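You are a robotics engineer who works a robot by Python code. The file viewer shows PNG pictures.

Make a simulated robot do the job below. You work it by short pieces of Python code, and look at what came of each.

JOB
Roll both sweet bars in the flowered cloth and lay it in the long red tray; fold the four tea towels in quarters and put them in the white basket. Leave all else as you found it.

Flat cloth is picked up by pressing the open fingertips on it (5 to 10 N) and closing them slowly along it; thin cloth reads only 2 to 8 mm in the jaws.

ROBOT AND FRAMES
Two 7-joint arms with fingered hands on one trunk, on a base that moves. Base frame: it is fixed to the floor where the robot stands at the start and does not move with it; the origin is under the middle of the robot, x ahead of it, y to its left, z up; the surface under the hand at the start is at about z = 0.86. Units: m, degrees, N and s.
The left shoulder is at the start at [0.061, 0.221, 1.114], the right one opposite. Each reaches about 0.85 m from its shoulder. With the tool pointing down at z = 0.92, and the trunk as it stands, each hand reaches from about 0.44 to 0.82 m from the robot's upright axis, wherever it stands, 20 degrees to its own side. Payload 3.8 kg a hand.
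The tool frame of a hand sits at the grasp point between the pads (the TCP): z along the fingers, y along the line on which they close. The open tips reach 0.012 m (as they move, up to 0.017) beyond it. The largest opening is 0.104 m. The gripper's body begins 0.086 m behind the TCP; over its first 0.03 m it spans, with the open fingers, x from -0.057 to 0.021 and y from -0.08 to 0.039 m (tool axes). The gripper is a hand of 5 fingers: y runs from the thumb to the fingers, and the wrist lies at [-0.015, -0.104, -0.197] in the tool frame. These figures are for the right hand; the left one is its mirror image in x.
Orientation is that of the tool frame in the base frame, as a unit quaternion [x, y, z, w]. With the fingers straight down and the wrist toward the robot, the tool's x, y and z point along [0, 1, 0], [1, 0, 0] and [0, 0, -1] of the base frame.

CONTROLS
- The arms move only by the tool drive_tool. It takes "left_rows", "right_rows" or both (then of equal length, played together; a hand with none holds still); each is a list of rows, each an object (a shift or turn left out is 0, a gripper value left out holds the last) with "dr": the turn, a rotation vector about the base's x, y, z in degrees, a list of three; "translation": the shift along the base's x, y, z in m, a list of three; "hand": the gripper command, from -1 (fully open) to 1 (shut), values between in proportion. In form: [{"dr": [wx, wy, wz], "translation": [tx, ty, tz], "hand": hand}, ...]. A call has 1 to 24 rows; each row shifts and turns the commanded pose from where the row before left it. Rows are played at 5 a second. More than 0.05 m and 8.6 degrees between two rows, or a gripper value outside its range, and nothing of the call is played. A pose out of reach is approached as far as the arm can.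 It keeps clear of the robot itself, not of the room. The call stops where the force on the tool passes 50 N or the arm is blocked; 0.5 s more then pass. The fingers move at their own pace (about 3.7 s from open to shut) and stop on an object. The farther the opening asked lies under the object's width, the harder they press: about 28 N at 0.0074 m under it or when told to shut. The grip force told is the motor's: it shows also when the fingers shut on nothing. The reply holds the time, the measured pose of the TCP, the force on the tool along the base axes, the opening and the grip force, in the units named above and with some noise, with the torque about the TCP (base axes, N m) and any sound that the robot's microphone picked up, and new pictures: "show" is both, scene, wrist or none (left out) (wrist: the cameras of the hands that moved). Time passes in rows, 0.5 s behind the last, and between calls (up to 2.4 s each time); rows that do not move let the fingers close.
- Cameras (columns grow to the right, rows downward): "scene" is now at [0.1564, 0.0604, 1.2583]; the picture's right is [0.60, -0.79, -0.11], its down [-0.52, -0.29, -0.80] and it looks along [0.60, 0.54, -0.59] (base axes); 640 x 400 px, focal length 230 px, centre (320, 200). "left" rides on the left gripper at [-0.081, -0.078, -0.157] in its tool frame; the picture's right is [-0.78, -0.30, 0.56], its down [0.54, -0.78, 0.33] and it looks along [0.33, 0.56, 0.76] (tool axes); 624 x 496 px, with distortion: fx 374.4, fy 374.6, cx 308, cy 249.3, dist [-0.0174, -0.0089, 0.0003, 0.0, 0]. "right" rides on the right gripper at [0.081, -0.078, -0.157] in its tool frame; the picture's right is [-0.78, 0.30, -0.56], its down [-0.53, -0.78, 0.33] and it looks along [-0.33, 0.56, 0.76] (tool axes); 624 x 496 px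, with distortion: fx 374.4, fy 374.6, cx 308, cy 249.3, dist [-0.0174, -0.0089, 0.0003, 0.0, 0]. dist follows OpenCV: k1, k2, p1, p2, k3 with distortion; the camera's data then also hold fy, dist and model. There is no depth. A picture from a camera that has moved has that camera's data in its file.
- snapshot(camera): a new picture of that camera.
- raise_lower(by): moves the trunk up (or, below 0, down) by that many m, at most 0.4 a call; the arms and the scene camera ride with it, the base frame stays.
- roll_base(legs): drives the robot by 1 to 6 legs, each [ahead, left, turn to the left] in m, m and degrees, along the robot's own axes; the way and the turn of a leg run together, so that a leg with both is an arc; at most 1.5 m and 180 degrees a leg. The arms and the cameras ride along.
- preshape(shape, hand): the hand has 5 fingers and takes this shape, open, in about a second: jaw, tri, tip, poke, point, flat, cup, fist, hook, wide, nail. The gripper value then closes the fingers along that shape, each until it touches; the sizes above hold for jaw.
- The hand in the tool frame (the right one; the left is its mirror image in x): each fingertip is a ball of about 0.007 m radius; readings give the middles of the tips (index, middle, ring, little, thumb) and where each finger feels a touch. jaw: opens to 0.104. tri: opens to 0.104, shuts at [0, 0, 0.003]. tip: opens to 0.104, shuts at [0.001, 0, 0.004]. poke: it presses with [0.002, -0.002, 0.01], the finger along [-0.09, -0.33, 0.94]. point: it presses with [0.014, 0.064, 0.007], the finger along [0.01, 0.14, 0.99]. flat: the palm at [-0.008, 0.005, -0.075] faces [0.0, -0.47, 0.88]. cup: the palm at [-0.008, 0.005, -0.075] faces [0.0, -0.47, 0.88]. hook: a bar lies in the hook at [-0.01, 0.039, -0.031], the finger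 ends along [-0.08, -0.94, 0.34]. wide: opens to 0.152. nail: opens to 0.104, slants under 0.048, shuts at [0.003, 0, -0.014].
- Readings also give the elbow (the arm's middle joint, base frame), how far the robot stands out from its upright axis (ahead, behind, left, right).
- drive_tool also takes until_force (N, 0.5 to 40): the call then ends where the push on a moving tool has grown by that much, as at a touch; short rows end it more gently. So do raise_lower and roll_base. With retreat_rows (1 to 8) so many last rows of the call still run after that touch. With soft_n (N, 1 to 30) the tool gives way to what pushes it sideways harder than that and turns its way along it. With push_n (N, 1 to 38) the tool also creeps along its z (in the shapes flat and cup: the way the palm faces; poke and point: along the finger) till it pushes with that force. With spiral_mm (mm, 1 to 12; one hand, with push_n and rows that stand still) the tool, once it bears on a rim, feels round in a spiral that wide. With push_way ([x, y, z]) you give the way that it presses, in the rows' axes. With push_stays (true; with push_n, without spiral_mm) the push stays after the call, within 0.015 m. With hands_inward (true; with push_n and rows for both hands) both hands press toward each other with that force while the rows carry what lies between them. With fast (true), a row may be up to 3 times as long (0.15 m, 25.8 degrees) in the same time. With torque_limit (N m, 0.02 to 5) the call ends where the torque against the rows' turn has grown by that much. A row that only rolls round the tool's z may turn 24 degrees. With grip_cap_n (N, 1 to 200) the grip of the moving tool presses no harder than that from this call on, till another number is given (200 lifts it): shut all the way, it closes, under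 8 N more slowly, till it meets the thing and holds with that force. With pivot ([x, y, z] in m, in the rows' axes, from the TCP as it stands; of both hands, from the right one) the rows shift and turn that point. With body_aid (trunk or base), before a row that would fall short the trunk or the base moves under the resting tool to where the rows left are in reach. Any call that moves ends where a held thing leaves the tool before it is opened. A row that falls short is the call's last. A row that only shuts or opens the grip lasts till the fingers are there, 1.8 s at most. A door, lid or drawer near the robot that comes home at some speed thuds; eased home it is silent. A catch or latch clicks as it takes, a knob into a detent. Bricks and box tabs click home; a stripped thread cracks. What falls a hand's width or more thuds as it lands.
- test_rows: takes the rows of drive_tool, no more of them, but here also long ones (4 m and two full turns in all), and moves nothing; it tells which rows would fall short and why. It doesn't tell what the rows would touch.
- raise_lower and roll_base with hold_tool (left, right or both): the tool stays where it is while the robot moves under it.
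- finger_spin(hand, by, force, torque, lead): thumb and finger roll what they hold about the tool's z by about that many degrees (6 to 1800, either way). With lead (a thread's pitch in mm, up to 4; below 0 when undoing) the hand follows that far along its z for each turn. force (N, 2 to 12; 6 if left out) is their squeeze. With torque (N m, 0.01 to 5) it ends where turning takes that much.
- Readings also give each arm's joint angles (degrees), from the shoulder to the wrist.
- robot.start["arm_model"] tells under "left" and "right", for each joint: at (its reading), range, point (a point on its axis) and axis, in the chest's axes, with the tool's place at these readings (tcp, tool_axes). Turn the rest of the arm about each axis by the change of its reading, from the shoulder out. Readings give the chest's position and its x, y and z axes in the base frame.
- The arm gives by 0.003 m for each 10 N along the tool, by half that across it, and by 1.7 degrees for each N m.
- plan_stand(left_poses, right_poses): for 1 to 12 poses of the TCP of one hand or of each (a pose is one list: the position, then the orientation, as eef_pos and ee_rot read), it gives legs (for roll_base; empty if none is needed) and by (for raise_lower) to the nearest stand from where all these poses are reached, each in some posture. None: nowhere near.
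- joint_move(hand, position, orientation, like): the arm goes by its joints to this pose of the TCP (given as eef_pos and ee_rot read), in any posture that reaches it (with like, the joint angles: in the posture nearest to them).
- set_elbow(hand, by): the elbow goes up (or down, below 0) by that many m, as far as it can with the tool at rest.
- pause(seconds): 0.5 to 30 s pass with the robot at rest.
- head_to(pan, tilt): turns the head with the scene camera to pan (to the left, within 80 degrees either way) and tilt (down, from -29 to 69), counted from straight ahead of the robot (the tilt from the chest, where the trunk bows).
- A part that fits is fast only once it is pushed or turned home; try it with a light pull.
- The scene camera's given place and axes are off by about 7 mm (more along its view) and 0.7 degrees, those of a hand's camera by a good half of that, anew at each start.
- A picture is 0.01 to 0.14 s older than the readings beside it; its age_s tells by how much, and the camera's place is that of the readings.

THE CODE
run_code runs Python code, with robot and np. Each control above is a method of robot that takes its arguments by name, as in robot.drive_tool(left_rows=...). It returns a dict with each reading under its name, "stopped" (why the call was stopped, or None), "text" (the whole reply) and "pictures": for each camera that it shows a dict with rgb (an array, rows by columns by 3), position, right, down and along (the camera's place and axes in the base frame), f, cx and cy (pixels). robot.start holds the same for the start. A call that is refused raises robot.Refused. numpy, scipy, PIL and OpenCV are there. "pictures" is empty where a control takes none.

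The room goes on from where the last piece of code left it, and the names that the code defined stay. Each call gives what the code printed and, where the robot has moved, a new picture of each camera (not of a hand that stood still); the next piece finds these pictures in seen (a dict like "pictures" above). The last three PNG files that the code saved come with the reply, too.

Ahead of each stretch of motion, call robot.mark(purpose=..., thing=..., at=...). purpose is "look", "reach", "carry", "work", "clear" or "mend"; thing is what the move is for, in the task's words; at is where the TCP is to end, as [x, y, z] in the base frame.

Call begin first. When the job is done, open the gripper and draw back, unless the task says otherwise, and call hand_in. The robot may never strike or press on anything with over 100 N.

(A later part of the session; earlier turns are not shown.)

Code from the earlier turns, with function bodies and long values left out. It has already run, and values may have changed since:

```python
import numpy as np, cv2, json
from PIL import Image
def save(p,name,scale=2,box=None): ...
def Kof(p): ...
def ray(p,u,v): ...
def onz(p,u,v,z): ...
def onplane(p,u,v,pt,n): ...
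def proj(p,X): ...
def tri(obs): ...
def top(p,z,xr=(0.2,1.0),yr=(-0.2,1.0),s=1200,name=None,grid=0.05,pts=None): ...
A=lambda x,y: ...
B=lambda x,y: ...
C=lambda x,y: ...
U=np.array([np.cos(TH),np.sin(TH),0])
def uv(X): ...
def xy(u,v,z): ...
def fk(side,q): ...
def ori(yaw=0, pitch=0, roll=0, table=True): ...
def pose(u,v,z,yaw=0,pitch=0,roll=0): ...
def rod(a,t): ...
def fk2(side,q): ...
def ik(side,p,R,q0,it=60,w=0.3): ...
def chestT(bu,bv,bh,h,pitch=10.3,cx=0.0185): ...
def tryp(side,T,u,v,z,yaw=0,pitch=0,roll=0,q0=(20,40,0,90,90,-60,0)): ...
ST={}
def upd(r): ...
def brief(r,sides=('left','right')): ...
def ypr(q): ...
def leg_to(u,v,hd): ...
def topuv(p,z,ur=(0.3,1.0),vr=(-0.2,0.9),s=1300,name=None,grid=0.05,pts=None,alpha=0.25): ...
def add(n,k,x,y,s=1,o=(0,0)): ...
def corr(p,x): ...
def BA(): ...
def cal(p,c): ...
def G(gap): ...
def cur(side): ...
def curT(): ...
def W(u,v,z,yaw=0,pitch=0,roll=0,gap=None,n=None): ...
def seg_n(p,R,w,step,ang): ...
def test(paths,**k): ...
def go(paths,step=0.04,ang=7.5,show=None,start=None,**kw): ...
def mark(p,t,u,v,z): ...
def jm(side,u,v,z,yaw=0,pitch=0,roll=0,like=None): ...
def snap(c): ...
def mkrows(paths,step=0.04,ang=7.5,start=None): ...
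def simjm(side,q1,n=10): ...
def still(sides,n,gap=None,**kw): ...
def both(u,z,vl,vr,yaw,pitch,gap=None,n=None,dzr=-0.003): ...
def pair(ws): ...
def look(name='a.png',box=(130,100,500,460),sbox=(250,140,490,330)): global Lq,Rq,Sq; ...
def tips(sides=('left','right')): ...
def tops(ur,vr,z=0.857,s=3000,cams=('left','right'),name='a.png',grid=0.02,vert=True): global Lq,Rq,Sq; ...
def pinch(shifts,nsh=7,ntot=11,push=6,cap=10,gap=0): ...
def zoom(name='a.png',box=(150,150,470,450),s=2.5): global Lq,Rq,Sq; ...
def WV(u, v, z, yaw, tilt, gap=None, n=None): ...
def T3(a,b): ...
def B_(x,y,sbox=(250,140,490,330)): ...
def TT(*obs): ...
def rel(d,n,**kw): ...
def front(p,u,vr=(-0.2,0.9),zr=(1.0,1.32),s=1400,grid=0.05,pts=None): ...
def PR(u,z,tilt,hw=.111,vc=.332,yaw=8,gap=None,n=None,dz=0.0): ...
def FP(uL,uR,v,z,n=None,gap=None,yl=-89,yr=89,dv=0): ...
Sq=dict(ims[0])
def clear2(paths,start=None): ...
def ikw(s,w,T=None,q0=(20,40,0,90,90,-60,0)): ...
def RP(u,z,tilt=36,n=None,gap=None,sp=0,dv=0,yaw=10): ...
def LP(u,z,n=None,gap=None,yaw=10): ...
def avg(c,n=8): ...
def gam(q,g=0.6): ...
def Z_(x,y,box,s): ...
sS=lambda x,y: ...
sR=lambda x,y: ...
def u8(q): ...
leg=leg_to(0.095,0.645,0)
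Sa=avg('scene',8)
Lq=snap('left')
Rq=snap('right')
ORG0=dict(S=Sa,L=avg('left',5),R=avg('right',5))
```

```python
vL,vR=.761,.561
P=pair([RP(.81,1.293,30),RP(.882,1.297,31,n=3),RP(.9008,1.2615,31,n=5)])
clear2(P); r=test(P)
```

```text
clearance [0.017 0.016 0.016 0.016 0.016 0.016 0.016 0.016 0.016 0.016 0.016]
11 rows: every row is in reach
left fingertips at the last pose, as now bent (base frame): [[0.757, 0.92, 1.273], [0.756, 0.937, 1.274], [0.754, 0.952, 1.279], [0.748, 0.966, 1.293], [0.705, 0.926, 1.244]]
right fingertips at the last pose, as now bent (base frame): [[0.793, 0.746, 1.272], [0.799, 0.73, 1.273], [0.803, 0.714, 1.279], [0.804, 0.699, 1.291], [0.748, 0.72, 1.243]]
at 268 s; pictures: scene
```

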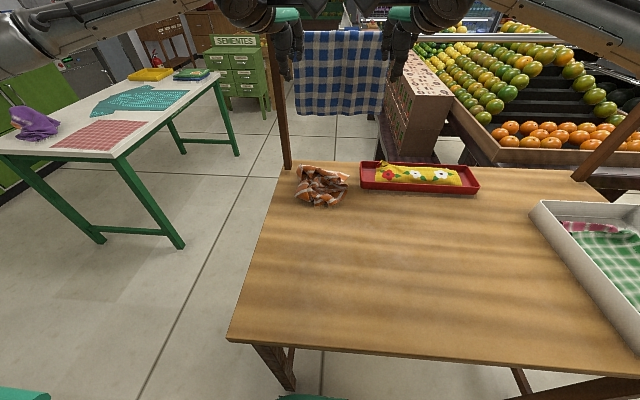

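```python
mark('reach','blue tea towel',.9008,vL,1.2615)
r=go(P)
r=still(('left','right'),7,gap=0,grip_cap_n=8)
print(ST['left_fingertips'],ST['right_fingertips'])
zoom('c.png')
```

```text
t=271.0 stopped=None base=[ 0.098  0.649 -0.8  ] chest=[0.088 0.651 1.224]
 l uvz=[0.9007 0.76   1.2612] ypr=[-11.6  30.5   6.1] F=[-0.2  0.6  0.2] gap=0.0442 g=0.2 q=[107  12 -84  36  64 -42  22]
 r uvz=[0.9005 0.5604 1.261 ] ypr=[11.7 30.6 -6.1] F=[ 0.5 -1.1  0.8] gap=0.0444 g=0.1 q=[105   4 -73  28  57 -43  18]
  # left joints allow a turn about the tool's z of: [10.0, -40.0]
  # right joints allow a turn about the tool's z of: [20.0, 0.0]
t=274.3 stopped=None base=[ 0.098  0.649 -0.8  ] chest=[0.086 0.651 1.224]
 l uvz=[0.8983 0.7601 1.2665] ypr=[-11.5  30.8   6.1] F=[-2.   1.   6.4] gap=0.0060 g=5.3 q=[107  12 -84  36  64 -42  22]
 r uvz=[0.8993 0.5601 1.266 ] ypr=[11.7 31.1 -6.2] F=[ 3.6 -1.4  7. ] gap=0.0053 g=4.8 q=[105   4 -73  27  57 -43  17]
  # left_mean force: [-0.62, 0.3, 3.47]
  # left_touch: [-, -, -, -, [0.0012, -0.0097, 0.0073]]
  # right_mean force: [2.65, -0.62, 4.54]
  # right_touch: [-, [-0.0098, 0.0053, 0.0086], -, -, -]
  # left joints allow a turn about the tool's z of: [10.0, -40.0]
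  # right joints allow a turn about the tool's z of: [20.0, 0.0]
[[-0.0059, 0.0133, 0.0051], [0.0106, 0.0102, 0.0053], [0.0276, 0.0046, 0.0005], [0.0432, 0.006, -0.0122], [-0.0009, -0.0162, 0.004]] [[0.0055, 0.0153, 0.0048], [-0.0117, 0.0123, 0.0065], [-0.0267, 0.0063, 0.0002], [-0.0426, 0.0049, -0.0118], [0.0015, -0.0164, 0.0043]]
at 275 s; pictures: scene, right, left, c.png
```

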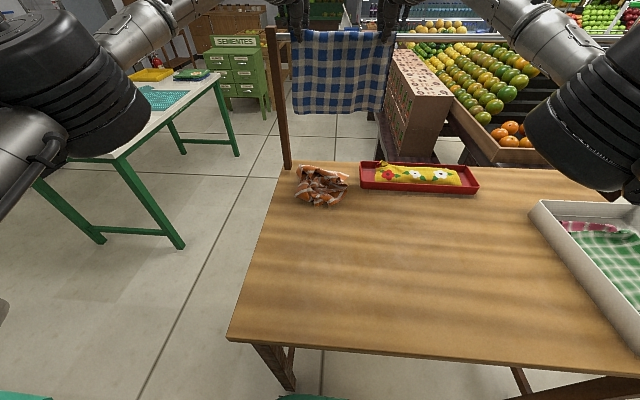

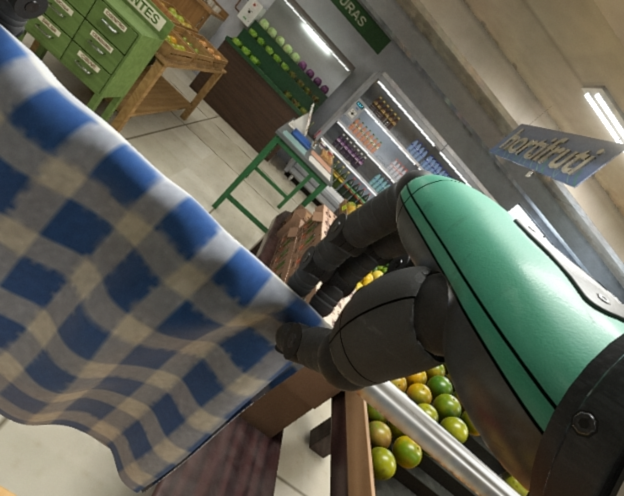

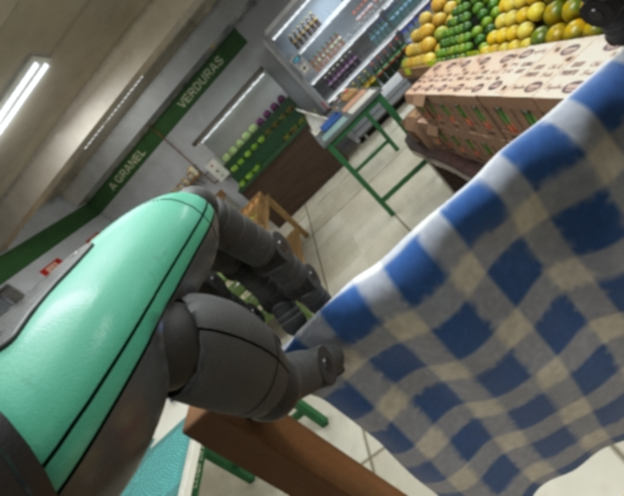

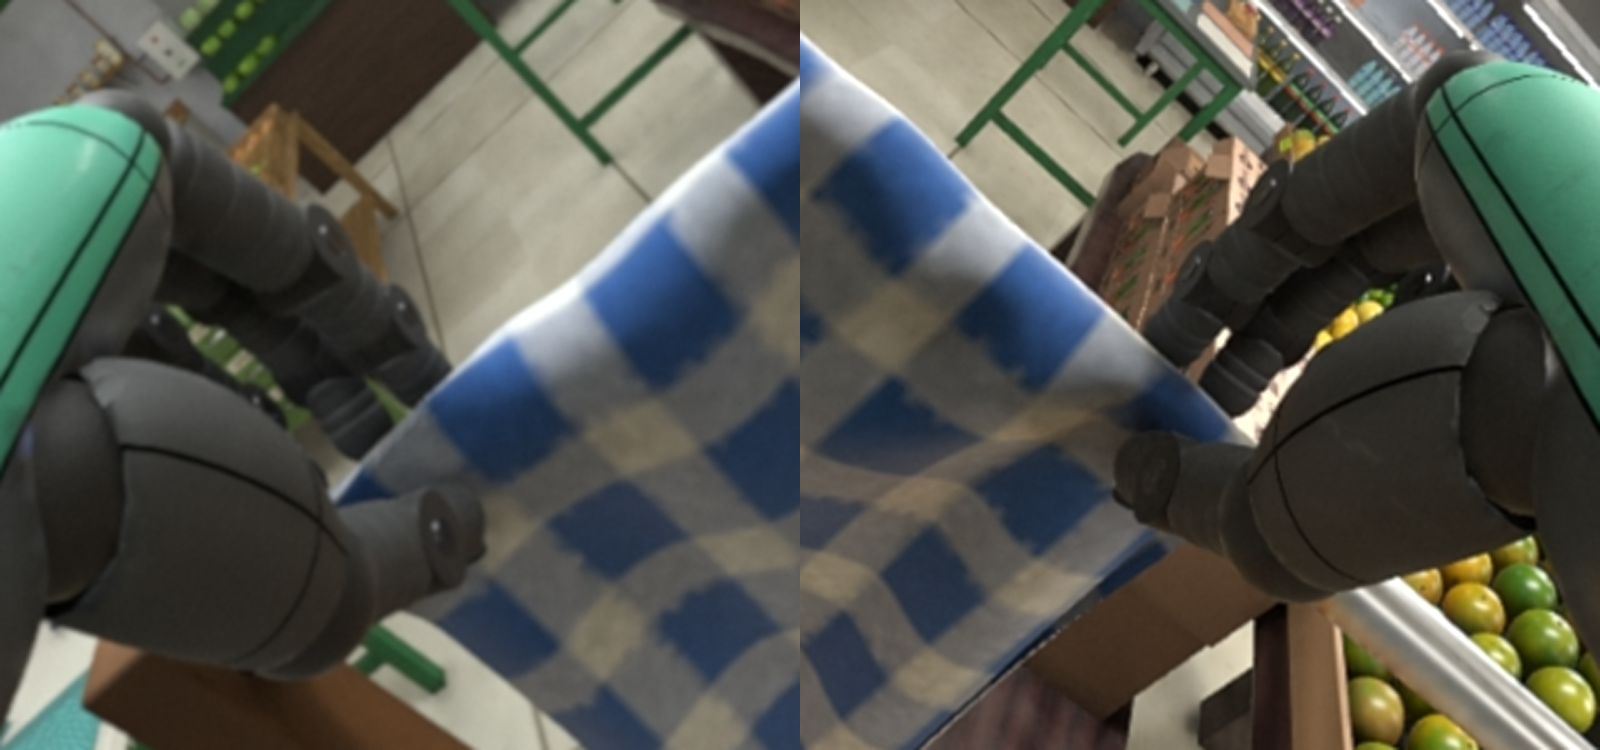

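```python
mark('carry','blue tea towel',.72,vL,1.385)
rows=[{'translation':[float(x) for x in xy(-.0065,0,.0115)/7]} for i in range(7)]+[{'translation':[float(x) for x in xy(-.010,0,.017)/4]} for i in range(4)]
r=brief(robot.drive_tool(left_rows=rows,right_rows=rows,grip_cap_n=10))
print(ST['left_fingertips'],ST['right_fingertips'])
zoom('c.png')
save(Sq,'b.png',7,(250,0,450,160))
```

```text
t=277.9 stopped=None base=[ 0.098  0.649 -0.8  ] chest=[0.088 0.651 1.224]
 l uvz=[0.8849 0.7606 1.2902] ypr=[-11.5  30.5   6.1] F=[-0.2  0.6 -0.1] gap=0.0000 g=9.7 q=[110  15 -83  41  63 -46  24]
 r uvz=[0.8848 0.5601 1.2891] ypr=[11.6 30.7 -6. ] F=[ 0.7 -1.3  0.5] gap=0.0035 g=9.7 q=[106   8 -72  35  55 -48  21]
  # left joints allow a turn about the tool's z of: [20.0, -40.0]
  # right joints allow a turn about the tool's z of: [30.0, -10.0]
[[-0.0058, 0.0063, 0.0037], [0.0108, 0.0049, 0.003], [0.0259, 0.0041, -0.0002], [0.0425, 0.0021, -0.0119], [0.0004, -0.0056, 0.0021]] [[0.0072, 0.008, 0.0044], [-0.0113, 0.0058, 0.0043], [-0.0268, 0.0012, 0.0002], [-0.0426, 0.0049, -0.0118], [0.0003, -0.0064, 0.0009]]
at 279 s; pictures: scene, right, left, c.png, b.png
```

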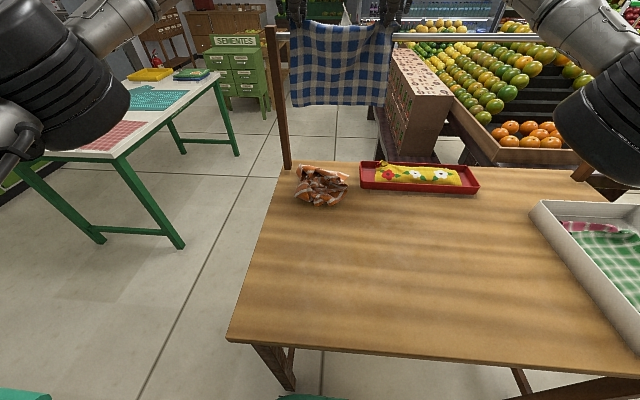

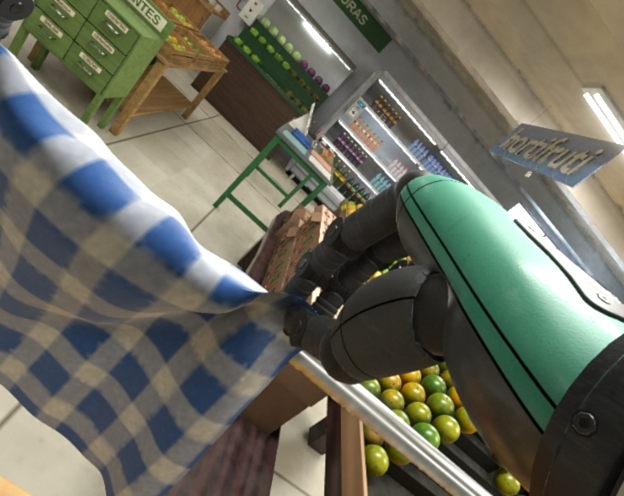

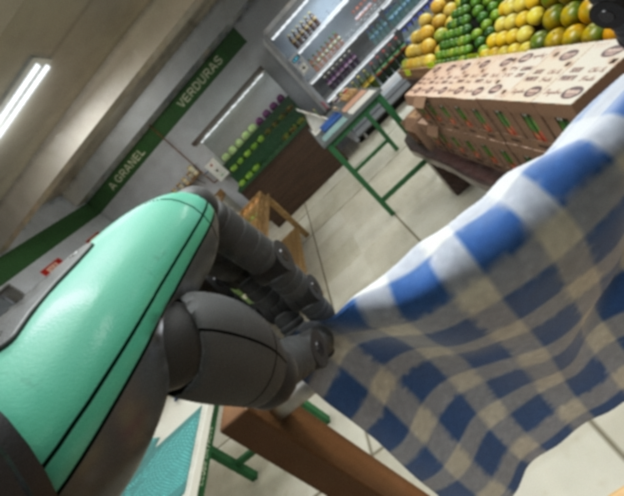

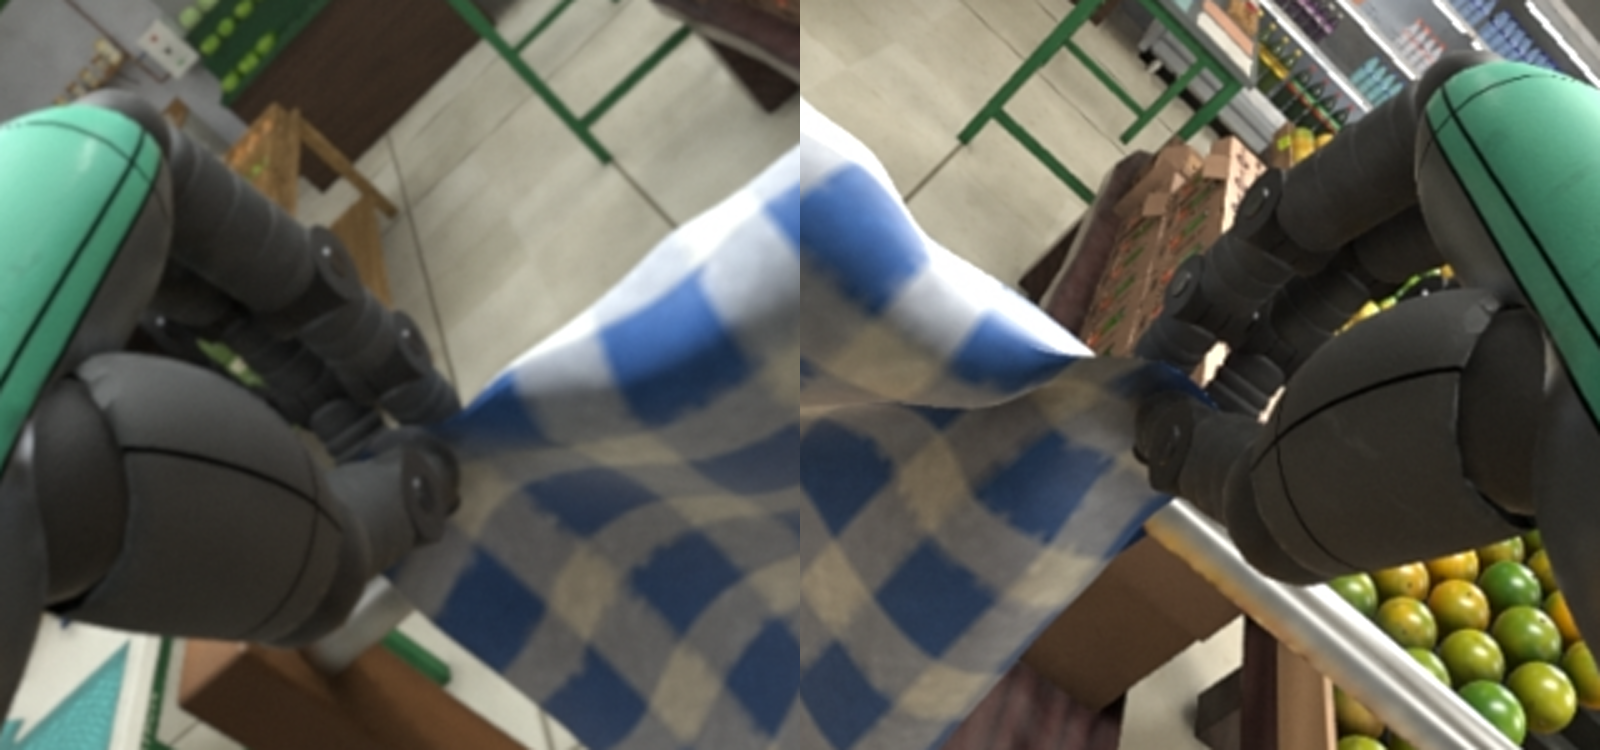

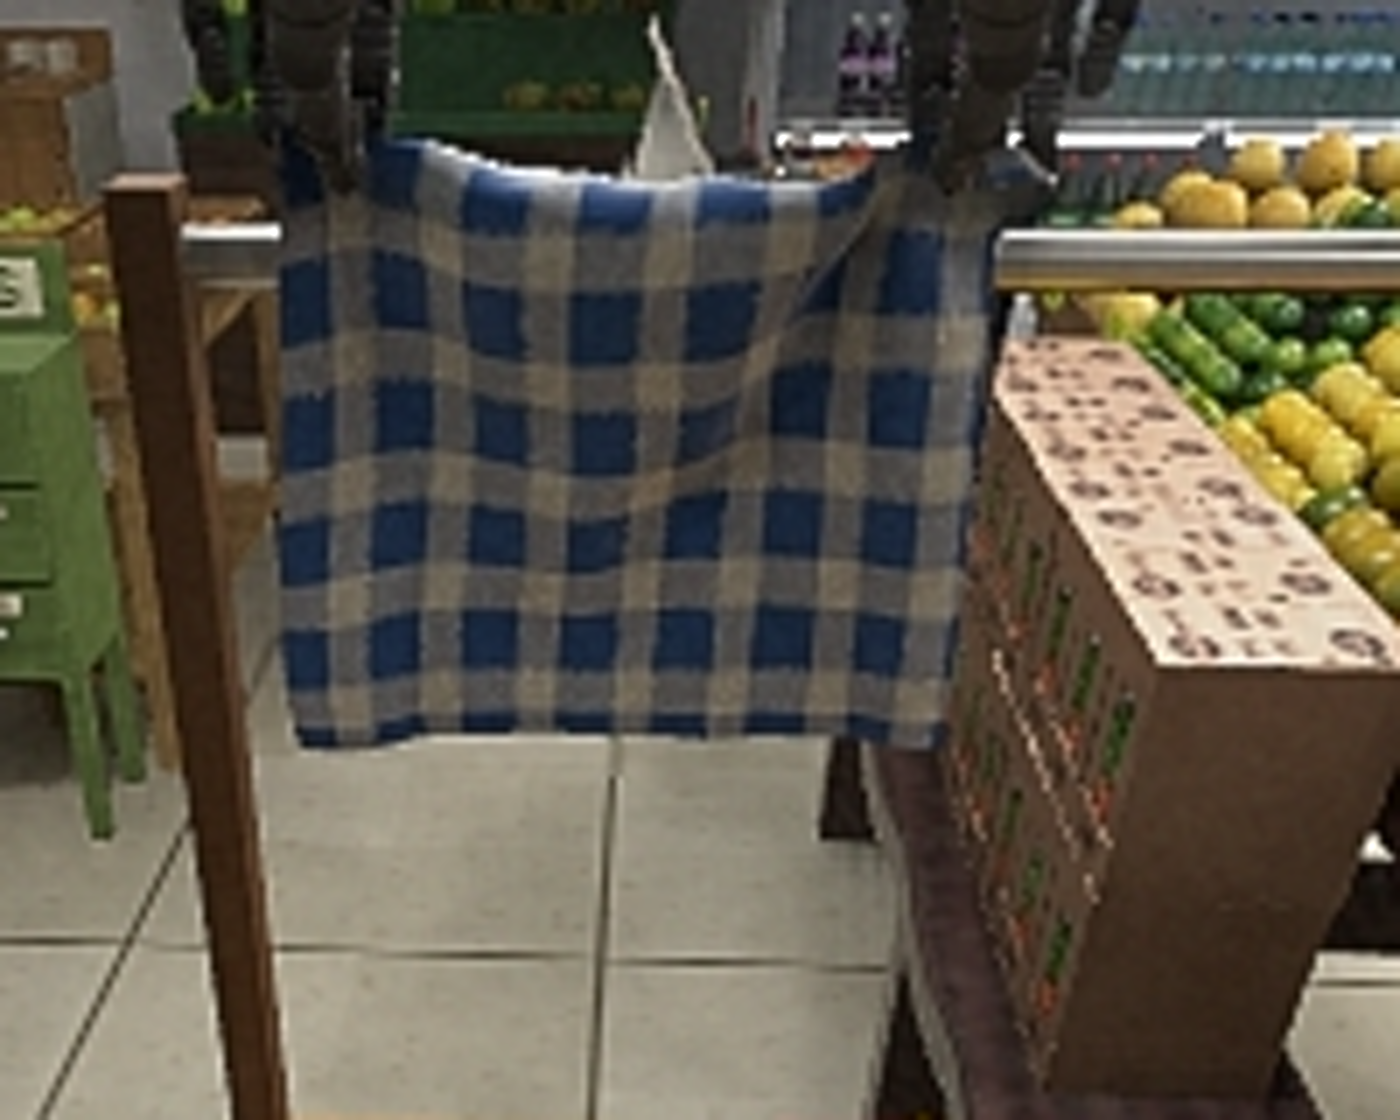

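```python
mark('carry','blue tea towel',.47,.393,1.10)
P=pair([RP(.858,1.338,30,n=3,sp=.004),RP(.79,1.385,28,n=3,sp=.005),RP(.72,1.385,24,n=3,sp=.005,dv=.01),RP(.60,1.25,10,sp=.005,dv=.11,n=6)])
r=go(P)
ORG1=dict(S=avg('scene',5),L=avg('left',4),R=avg('right',4))
look(sbox=(150,20,450,260))
```

```text
t=282.1 stopped=None base=[ 0.098  0.649 -0.8  ] chest=[0.088 0.651 1.224]
 l uvz=[0.6002 0.8751 1.2494] ypr=[-10.4   9.8   1.6] F=[ 0.2  0.3 -0.3] gap=0.0000 g=10.5 q=[117  66 -80 112  81 -78  38]
 r uvz=[0.6003 0.6652 1.25  ] ypr=[10.2  9.9 -1.9] F=[ 0.2 -0.6 -0.1] gap=0.0035 g=9.5 q=[112  24 -75  99  67 -90  62]
  # left joints allow a turn about the tool's z of: [130.0, -150.0]
  # right joints allow a turn about the tool's z of: [110.0, -130.0]
at 285 s; pictures: scene, right, left, a.png, b.png
```

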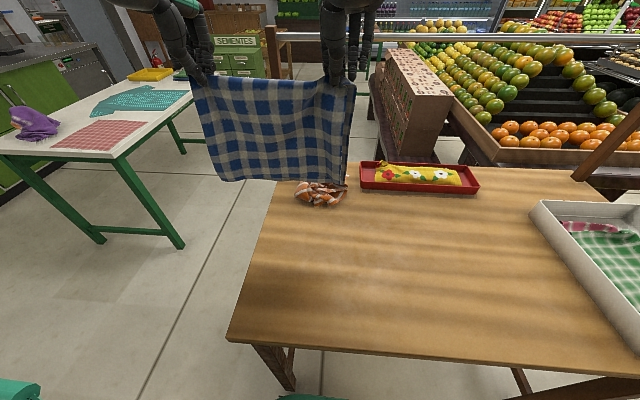

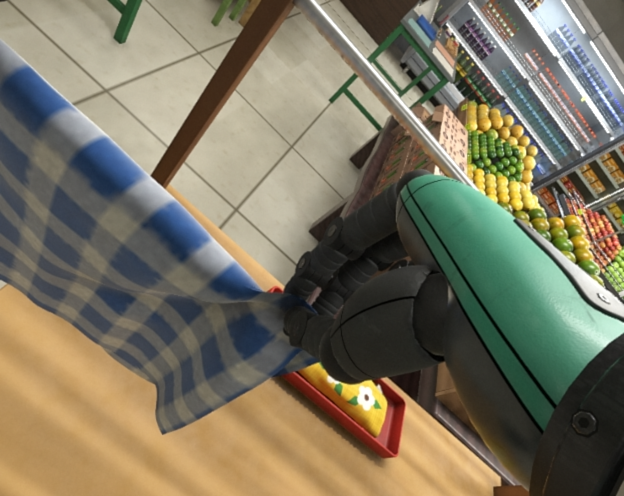

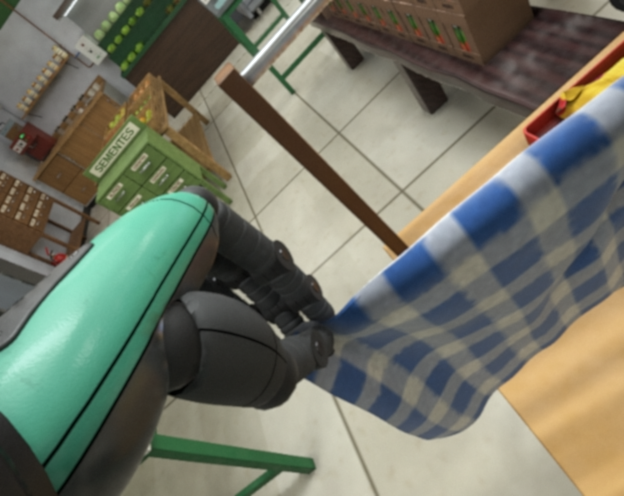

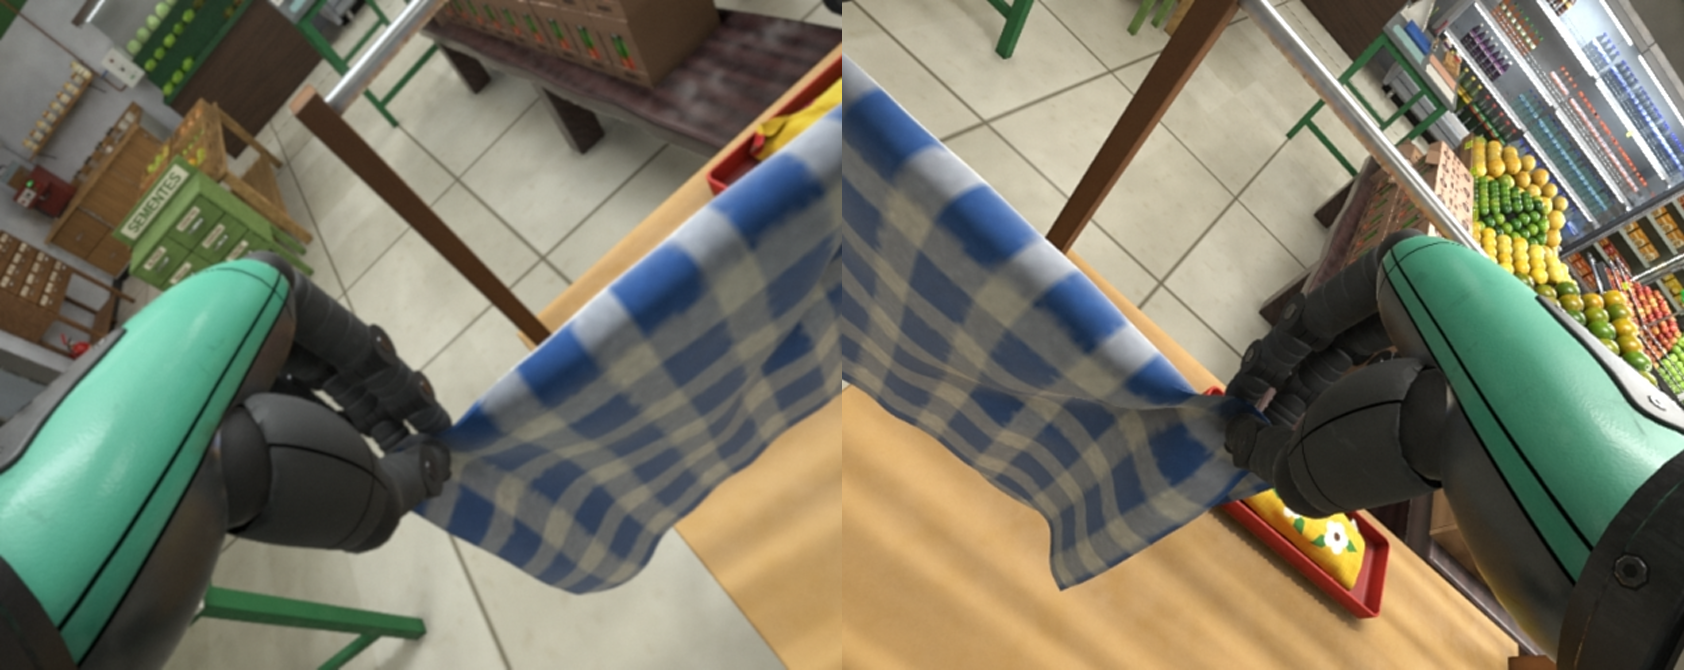

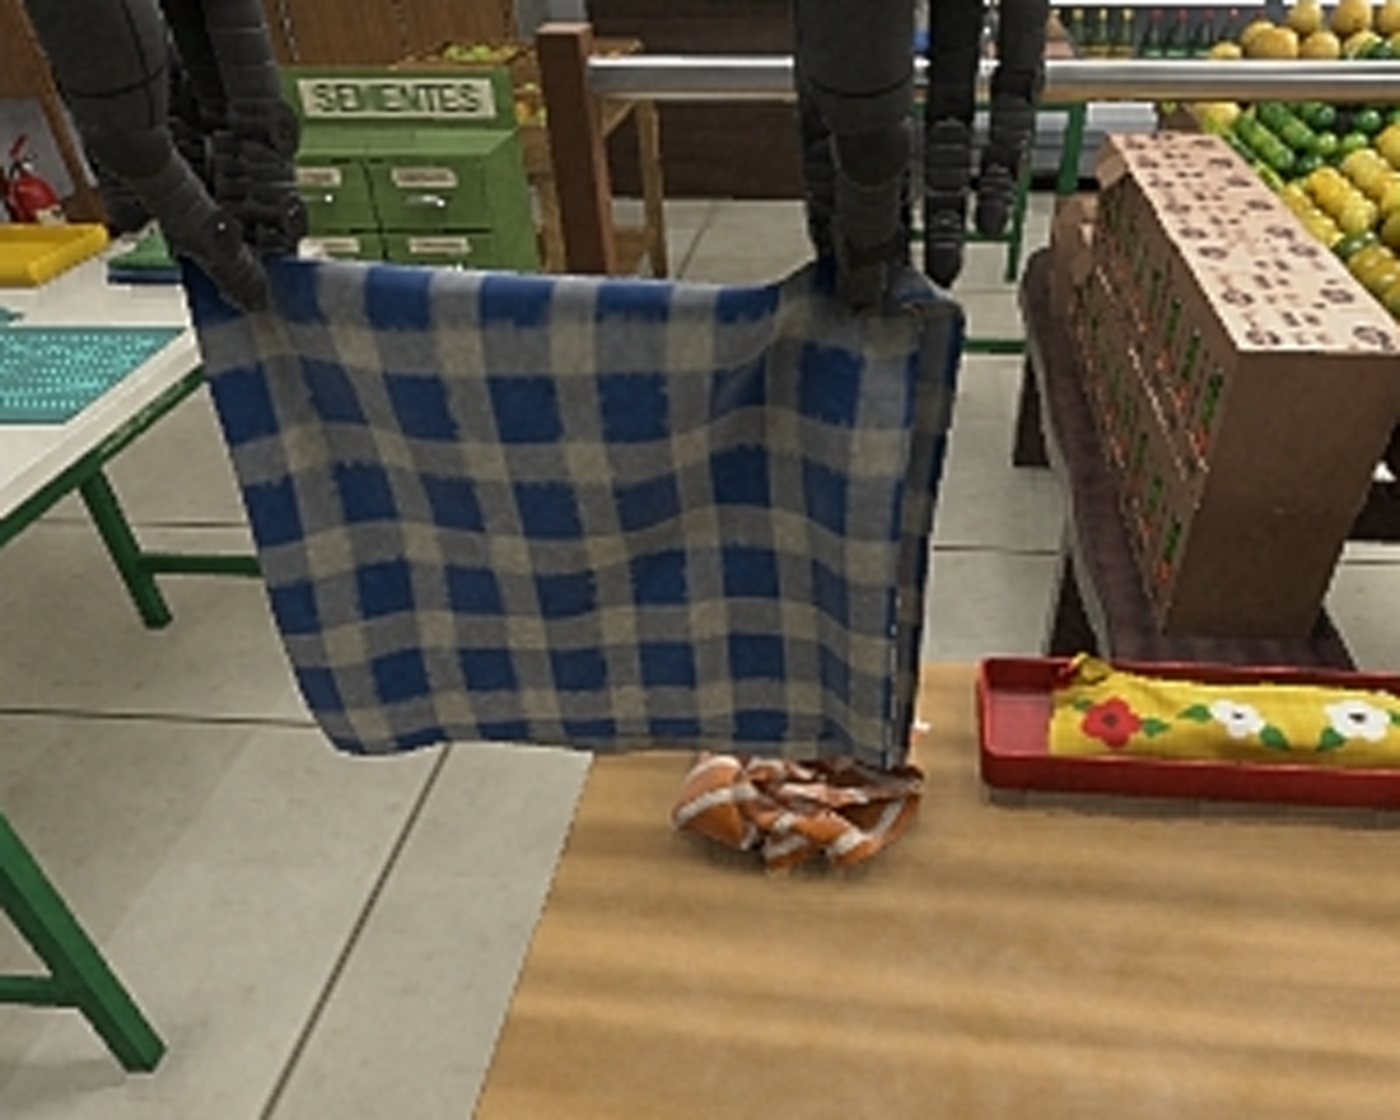

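```python
leg=leg_to(0.097,0.07,0)
r=brief(robot.roll_base(legs=[leg]))
def LP(u,z,n=None,gap=None,yaw=10,vc=.29,hw=.105,tilt=0): return PR(u,z,tilt,hw,vc,yaw,gap,n)
P=pair([LP(.52,1.16,3,vc=.25,tilt=4),LP(.455,1.095,4)])
r=test(P)
```

```text
t=290.1 stopped=None base=[ 0.098  0.082 -0.5  ] chest=[0.086 0.076 1.224]
 l uvz=[0.5959 0.304  1.2493] ypr=[-9.8  9.8  1.6] F=[-0.   0.4 -0.1] gap=0.0000 g=9.7 q=[117  66 -80 112  81 -78  38]
 r uvz=[0.5983 0.0946 1.2504] ypr=[10.5  9.8 -1.6] F=[ 0.2 -0.6  0.2] gap=0.0035 g=9.7 q=[112  24 -75  99  67 -90  62]
7 rows: every row is in reach
left fingertips at the last pose, as now bent (base frame): [[0.372, 0.474, 1.092], [0.37, 0.49, 1.092], [0.369, 0.506, 1.096], [0.367, 0.522, 1.108], [0.359, 0.479, 1.094]]
right fingertips at the last pose, as now bent (base frame): [[0.414, 0.283, 1.091], [0.418, 0.265, 1.091], [0.419, 0.248, 1.095], [0.429, 0.235, 1.107], [0.402, 0.272, 1.094]]
at 290 s; pictures: scene, right, left
```

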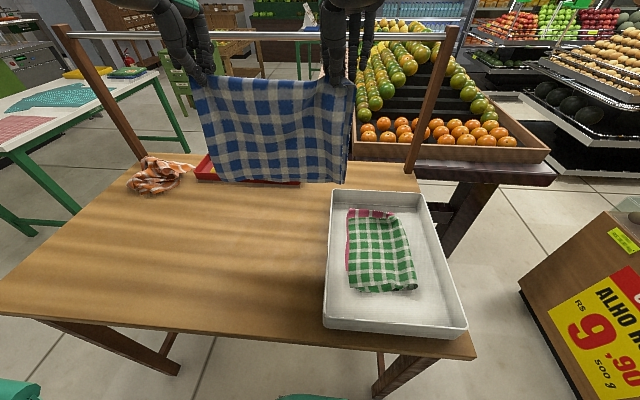

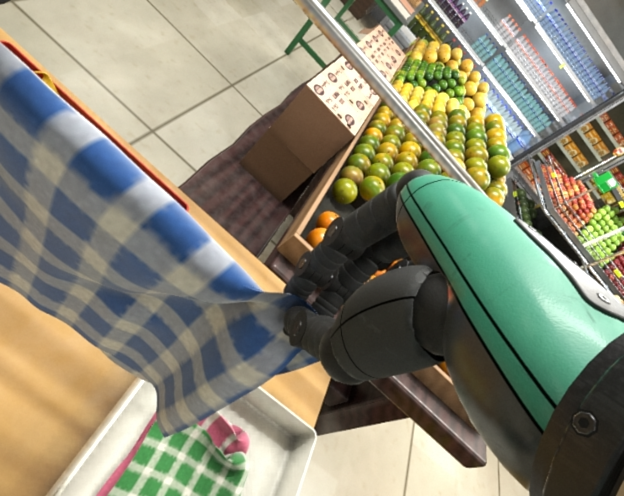

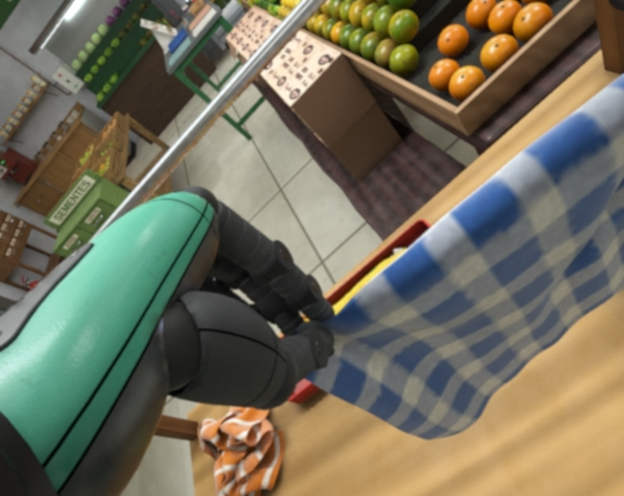

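```python
mark('carry','blue tea towel',.69,.395,.882)
r=go(pair([LP(.52,1.16,3,vc=.25,tilt=4),LP(.452,1.09,4)]))
look(sbox=(100,120,380,330))
```

```text
t=293.0 stopped=None base=[ 0.098  0.082 -0.5  ] chest=[0.085 0.078 1.223]
 l uvz=[0.4514 0.3961 1.0901] ypr=[-10.   -0.1  -0.1] F=[-0.2  0.4 -0.5] gap=0.0000 g=10.0 q=[106 107 -85 140  85 -69  26]
 r uvz=[0.451  0.1864 1.0901] ypr=[ 9.9  0.1 -0.1] F=[-0.  -0.2  0. ] gap=0.0035 g=10.3 q=[102  10 -84 116  63 -96  93]
  # left joints allow a turn about the tool's z of: [200.0, -10.0]
  # right joints allow a turn about the tool's z of: [110.0, -230.0]
at 294 s; pictures: scene, right, left, a.png, b.png
```

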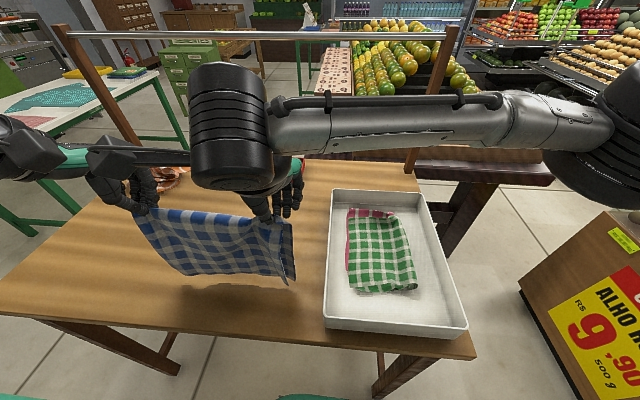

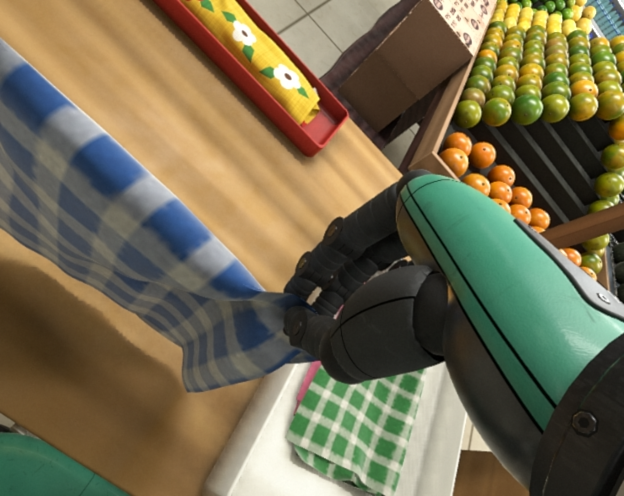

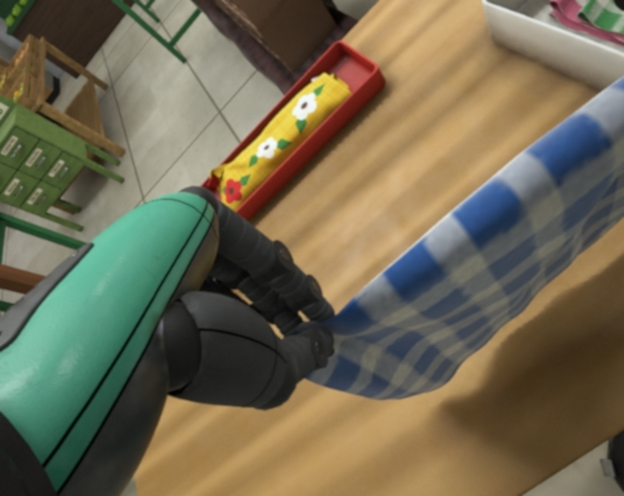

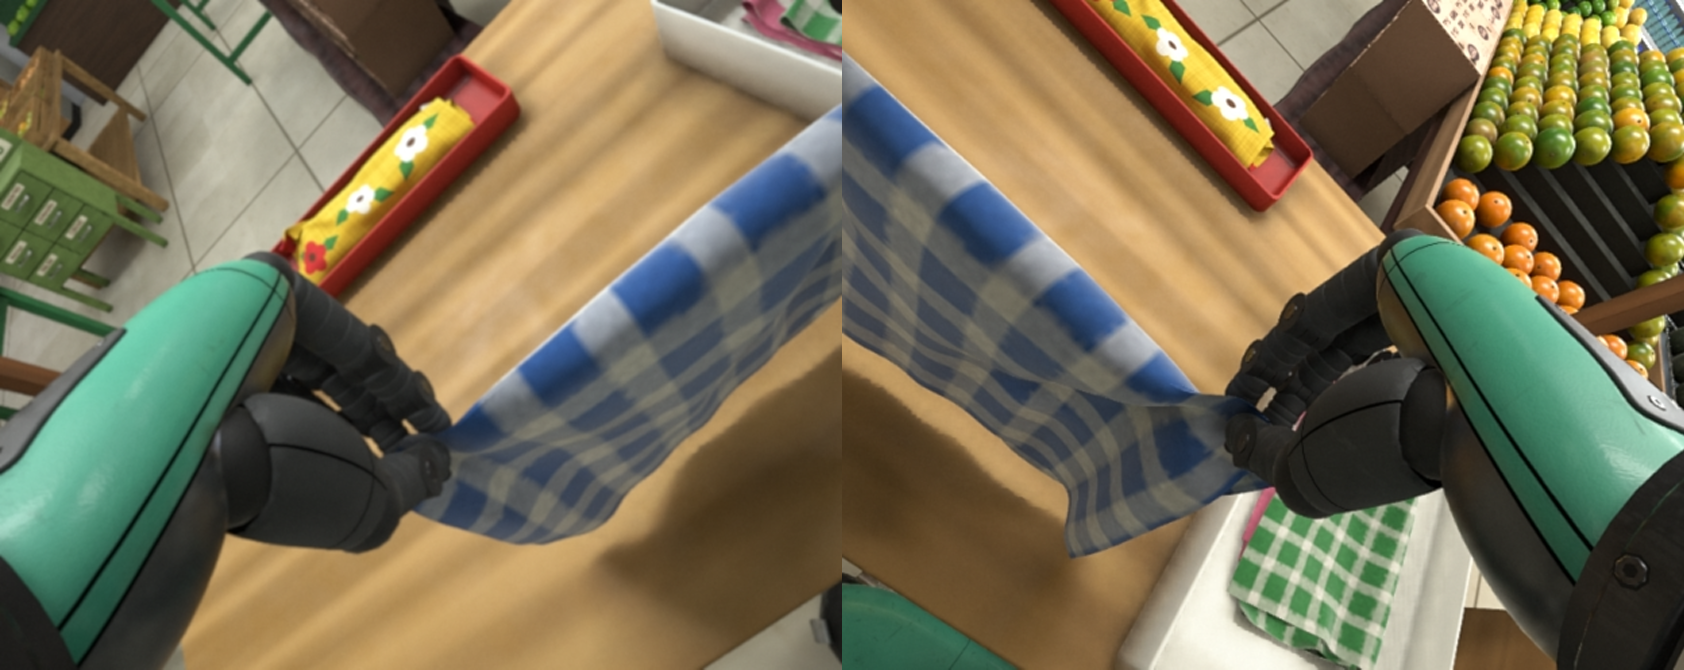

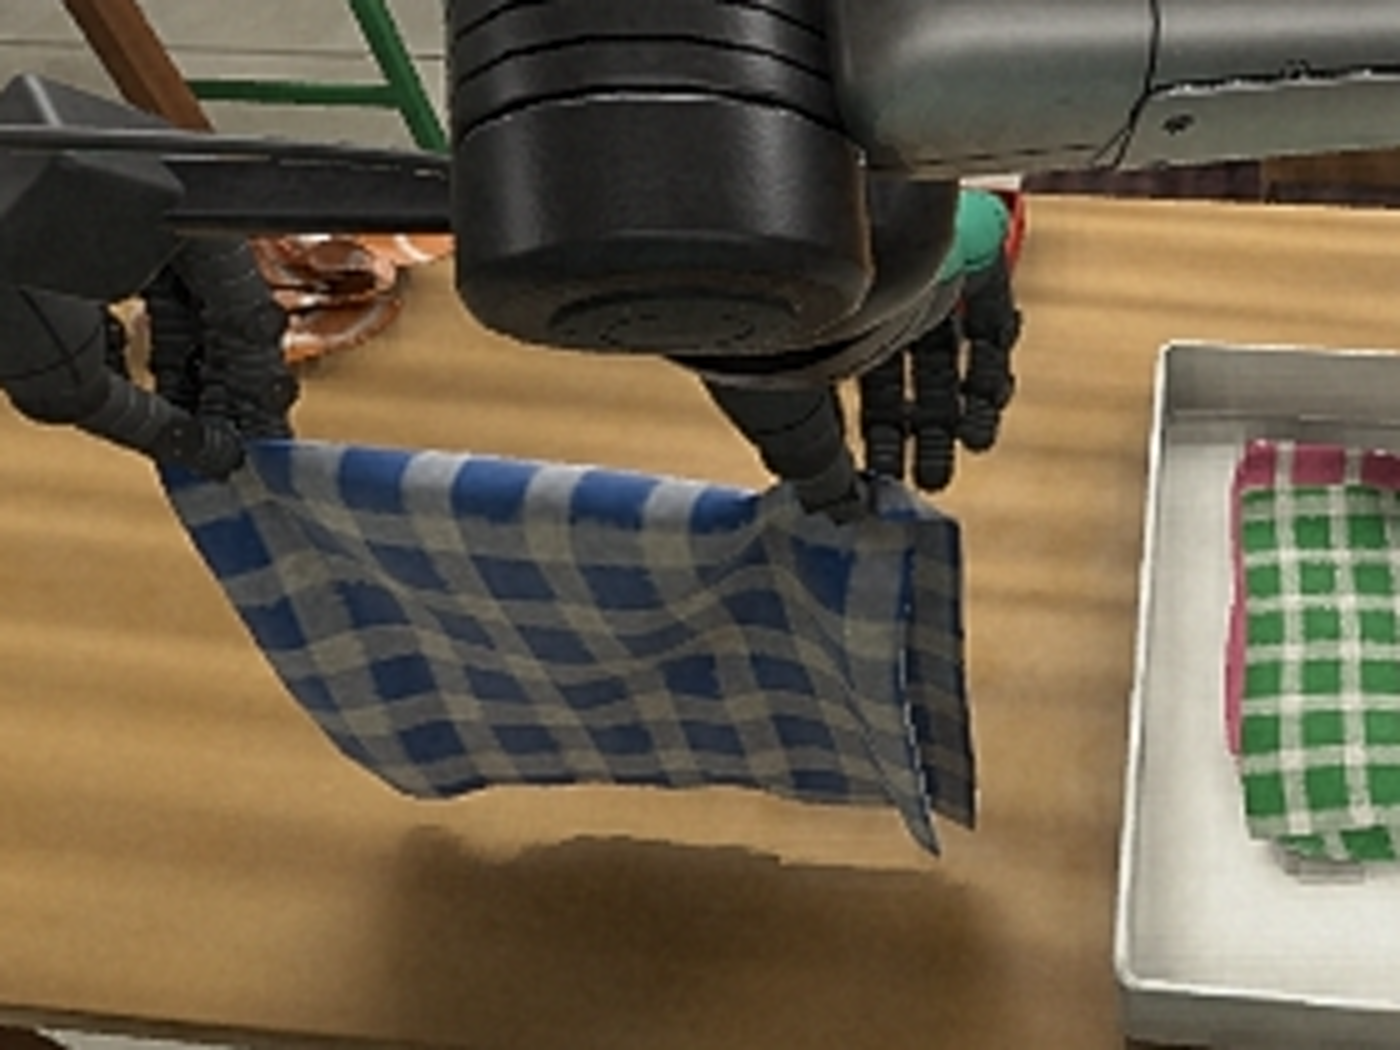

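```python
sb=(100,120,380,330)
print(TT((Sq,*B_(938,853,sb)),(Rq,188,392)))
for u in (.44,.455,.47): print(uv(onplane(Sq,*B_(973,828,sb),xy(u,0,0),U)),uv(onplane(Sq,*B_(430,799,sb),xy(u,0,0),U)),uv(onplane(Lq,452,378,xy(u,0,0),U)))
La=avg('left',4); save(gam(La,.6),'a.png',5,(290,250,570,430))
```

```text
(array([0.4207, 0.1711, 0.9022]), [0.0041, 0.0041])
[0.44   0.1646 0.8776] [0.44   0.4209 0.8592] [0.44   0.3935 0.8527]
[0.455  0.17   0.8457] [0.455  0.4433 0.8261] [0.455  0.4062 0.7754]
[0.47   0.1754 0.8137] [0.47   0.4658 0.7929] [0.47   0.4188 0.6981]
at 296 s; pictures: a.png
```

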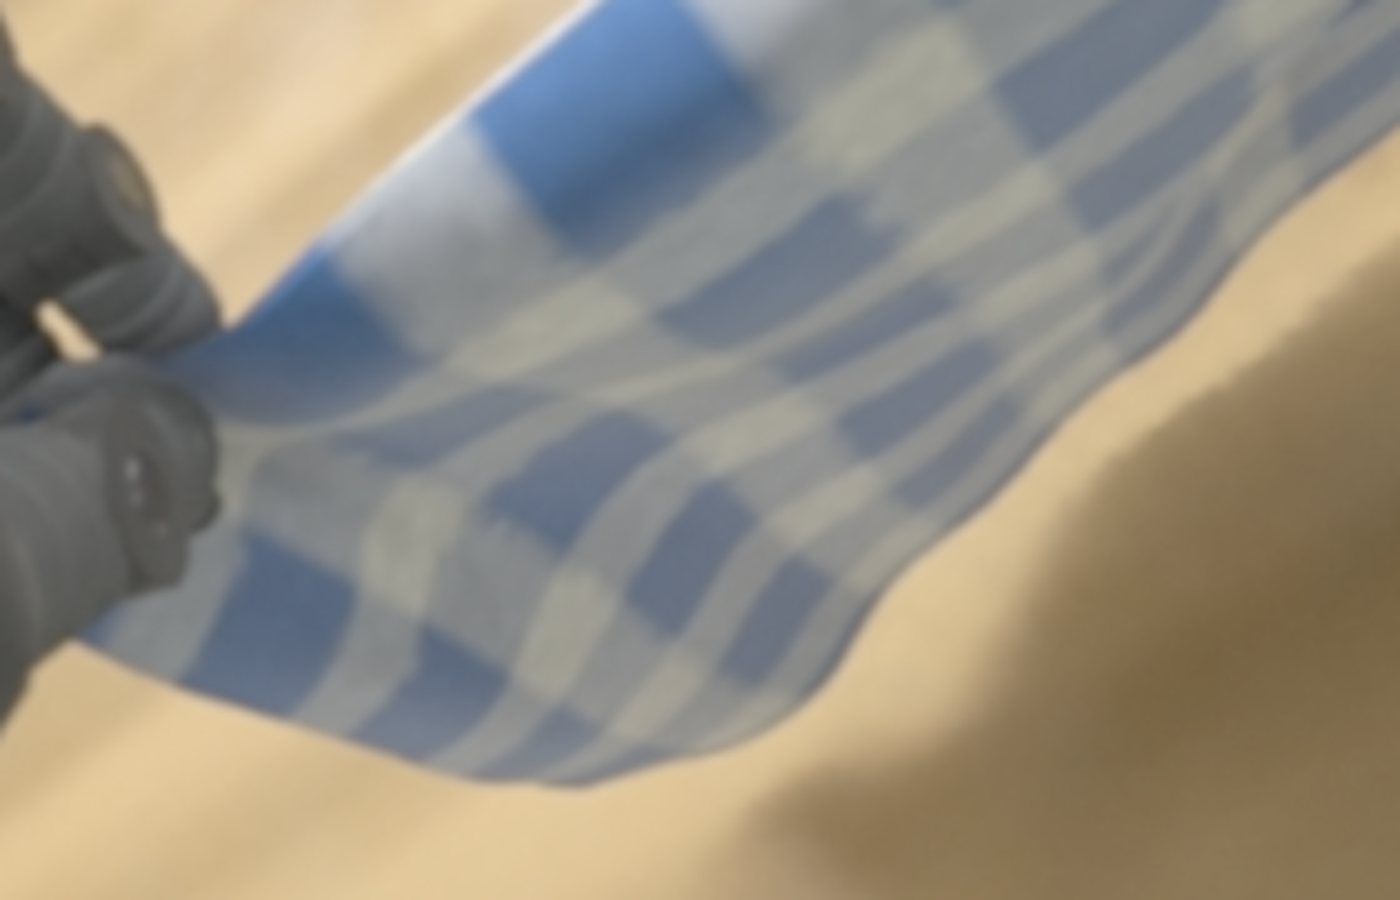

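```python
P=pair([LP(.46,1.053,3),LP(.50,1.038,3),LP(.55,1.018,3),LP(.63,.945,5),LP(.682,.90,4),LP(.70,.882,3)])
r=go(P)
look(sbox=(130,130,370,320))
tops((0.44,0.76),(0.10,0.48),s=2400,cams=('scene',),name='c.png',vert=False)
```

```text
t=300.8 stopped=None base=[ 0.098  0.082 -0.5  ] chest=[0.085 0.077 1.223]
 l uvz=[0.6997 0.3953 0.8824] ypr=[-10.1   0.    0.2] F=[-0.   0.3 -0.1] gap=0.0000 g=10.0 q=[  87   58 -103   81   74  -35   24]
 r uvz=[0.7001 0.1848 0.8817] ypr=[10.2  0.   0.2] F=[-0.3 -0.4  0. ] gap=0.0035 g=9.9 q=[ 82  -2 -98  55  51 -55  62]
  # left joints allow a turn about the tool's z of: [70.0, -120.0]
  # right joints allow a turn about the tool's z of: [40.0, -60.0]
at 301 s; pictures: scene, right, left, a.png, b.png, c.png
```

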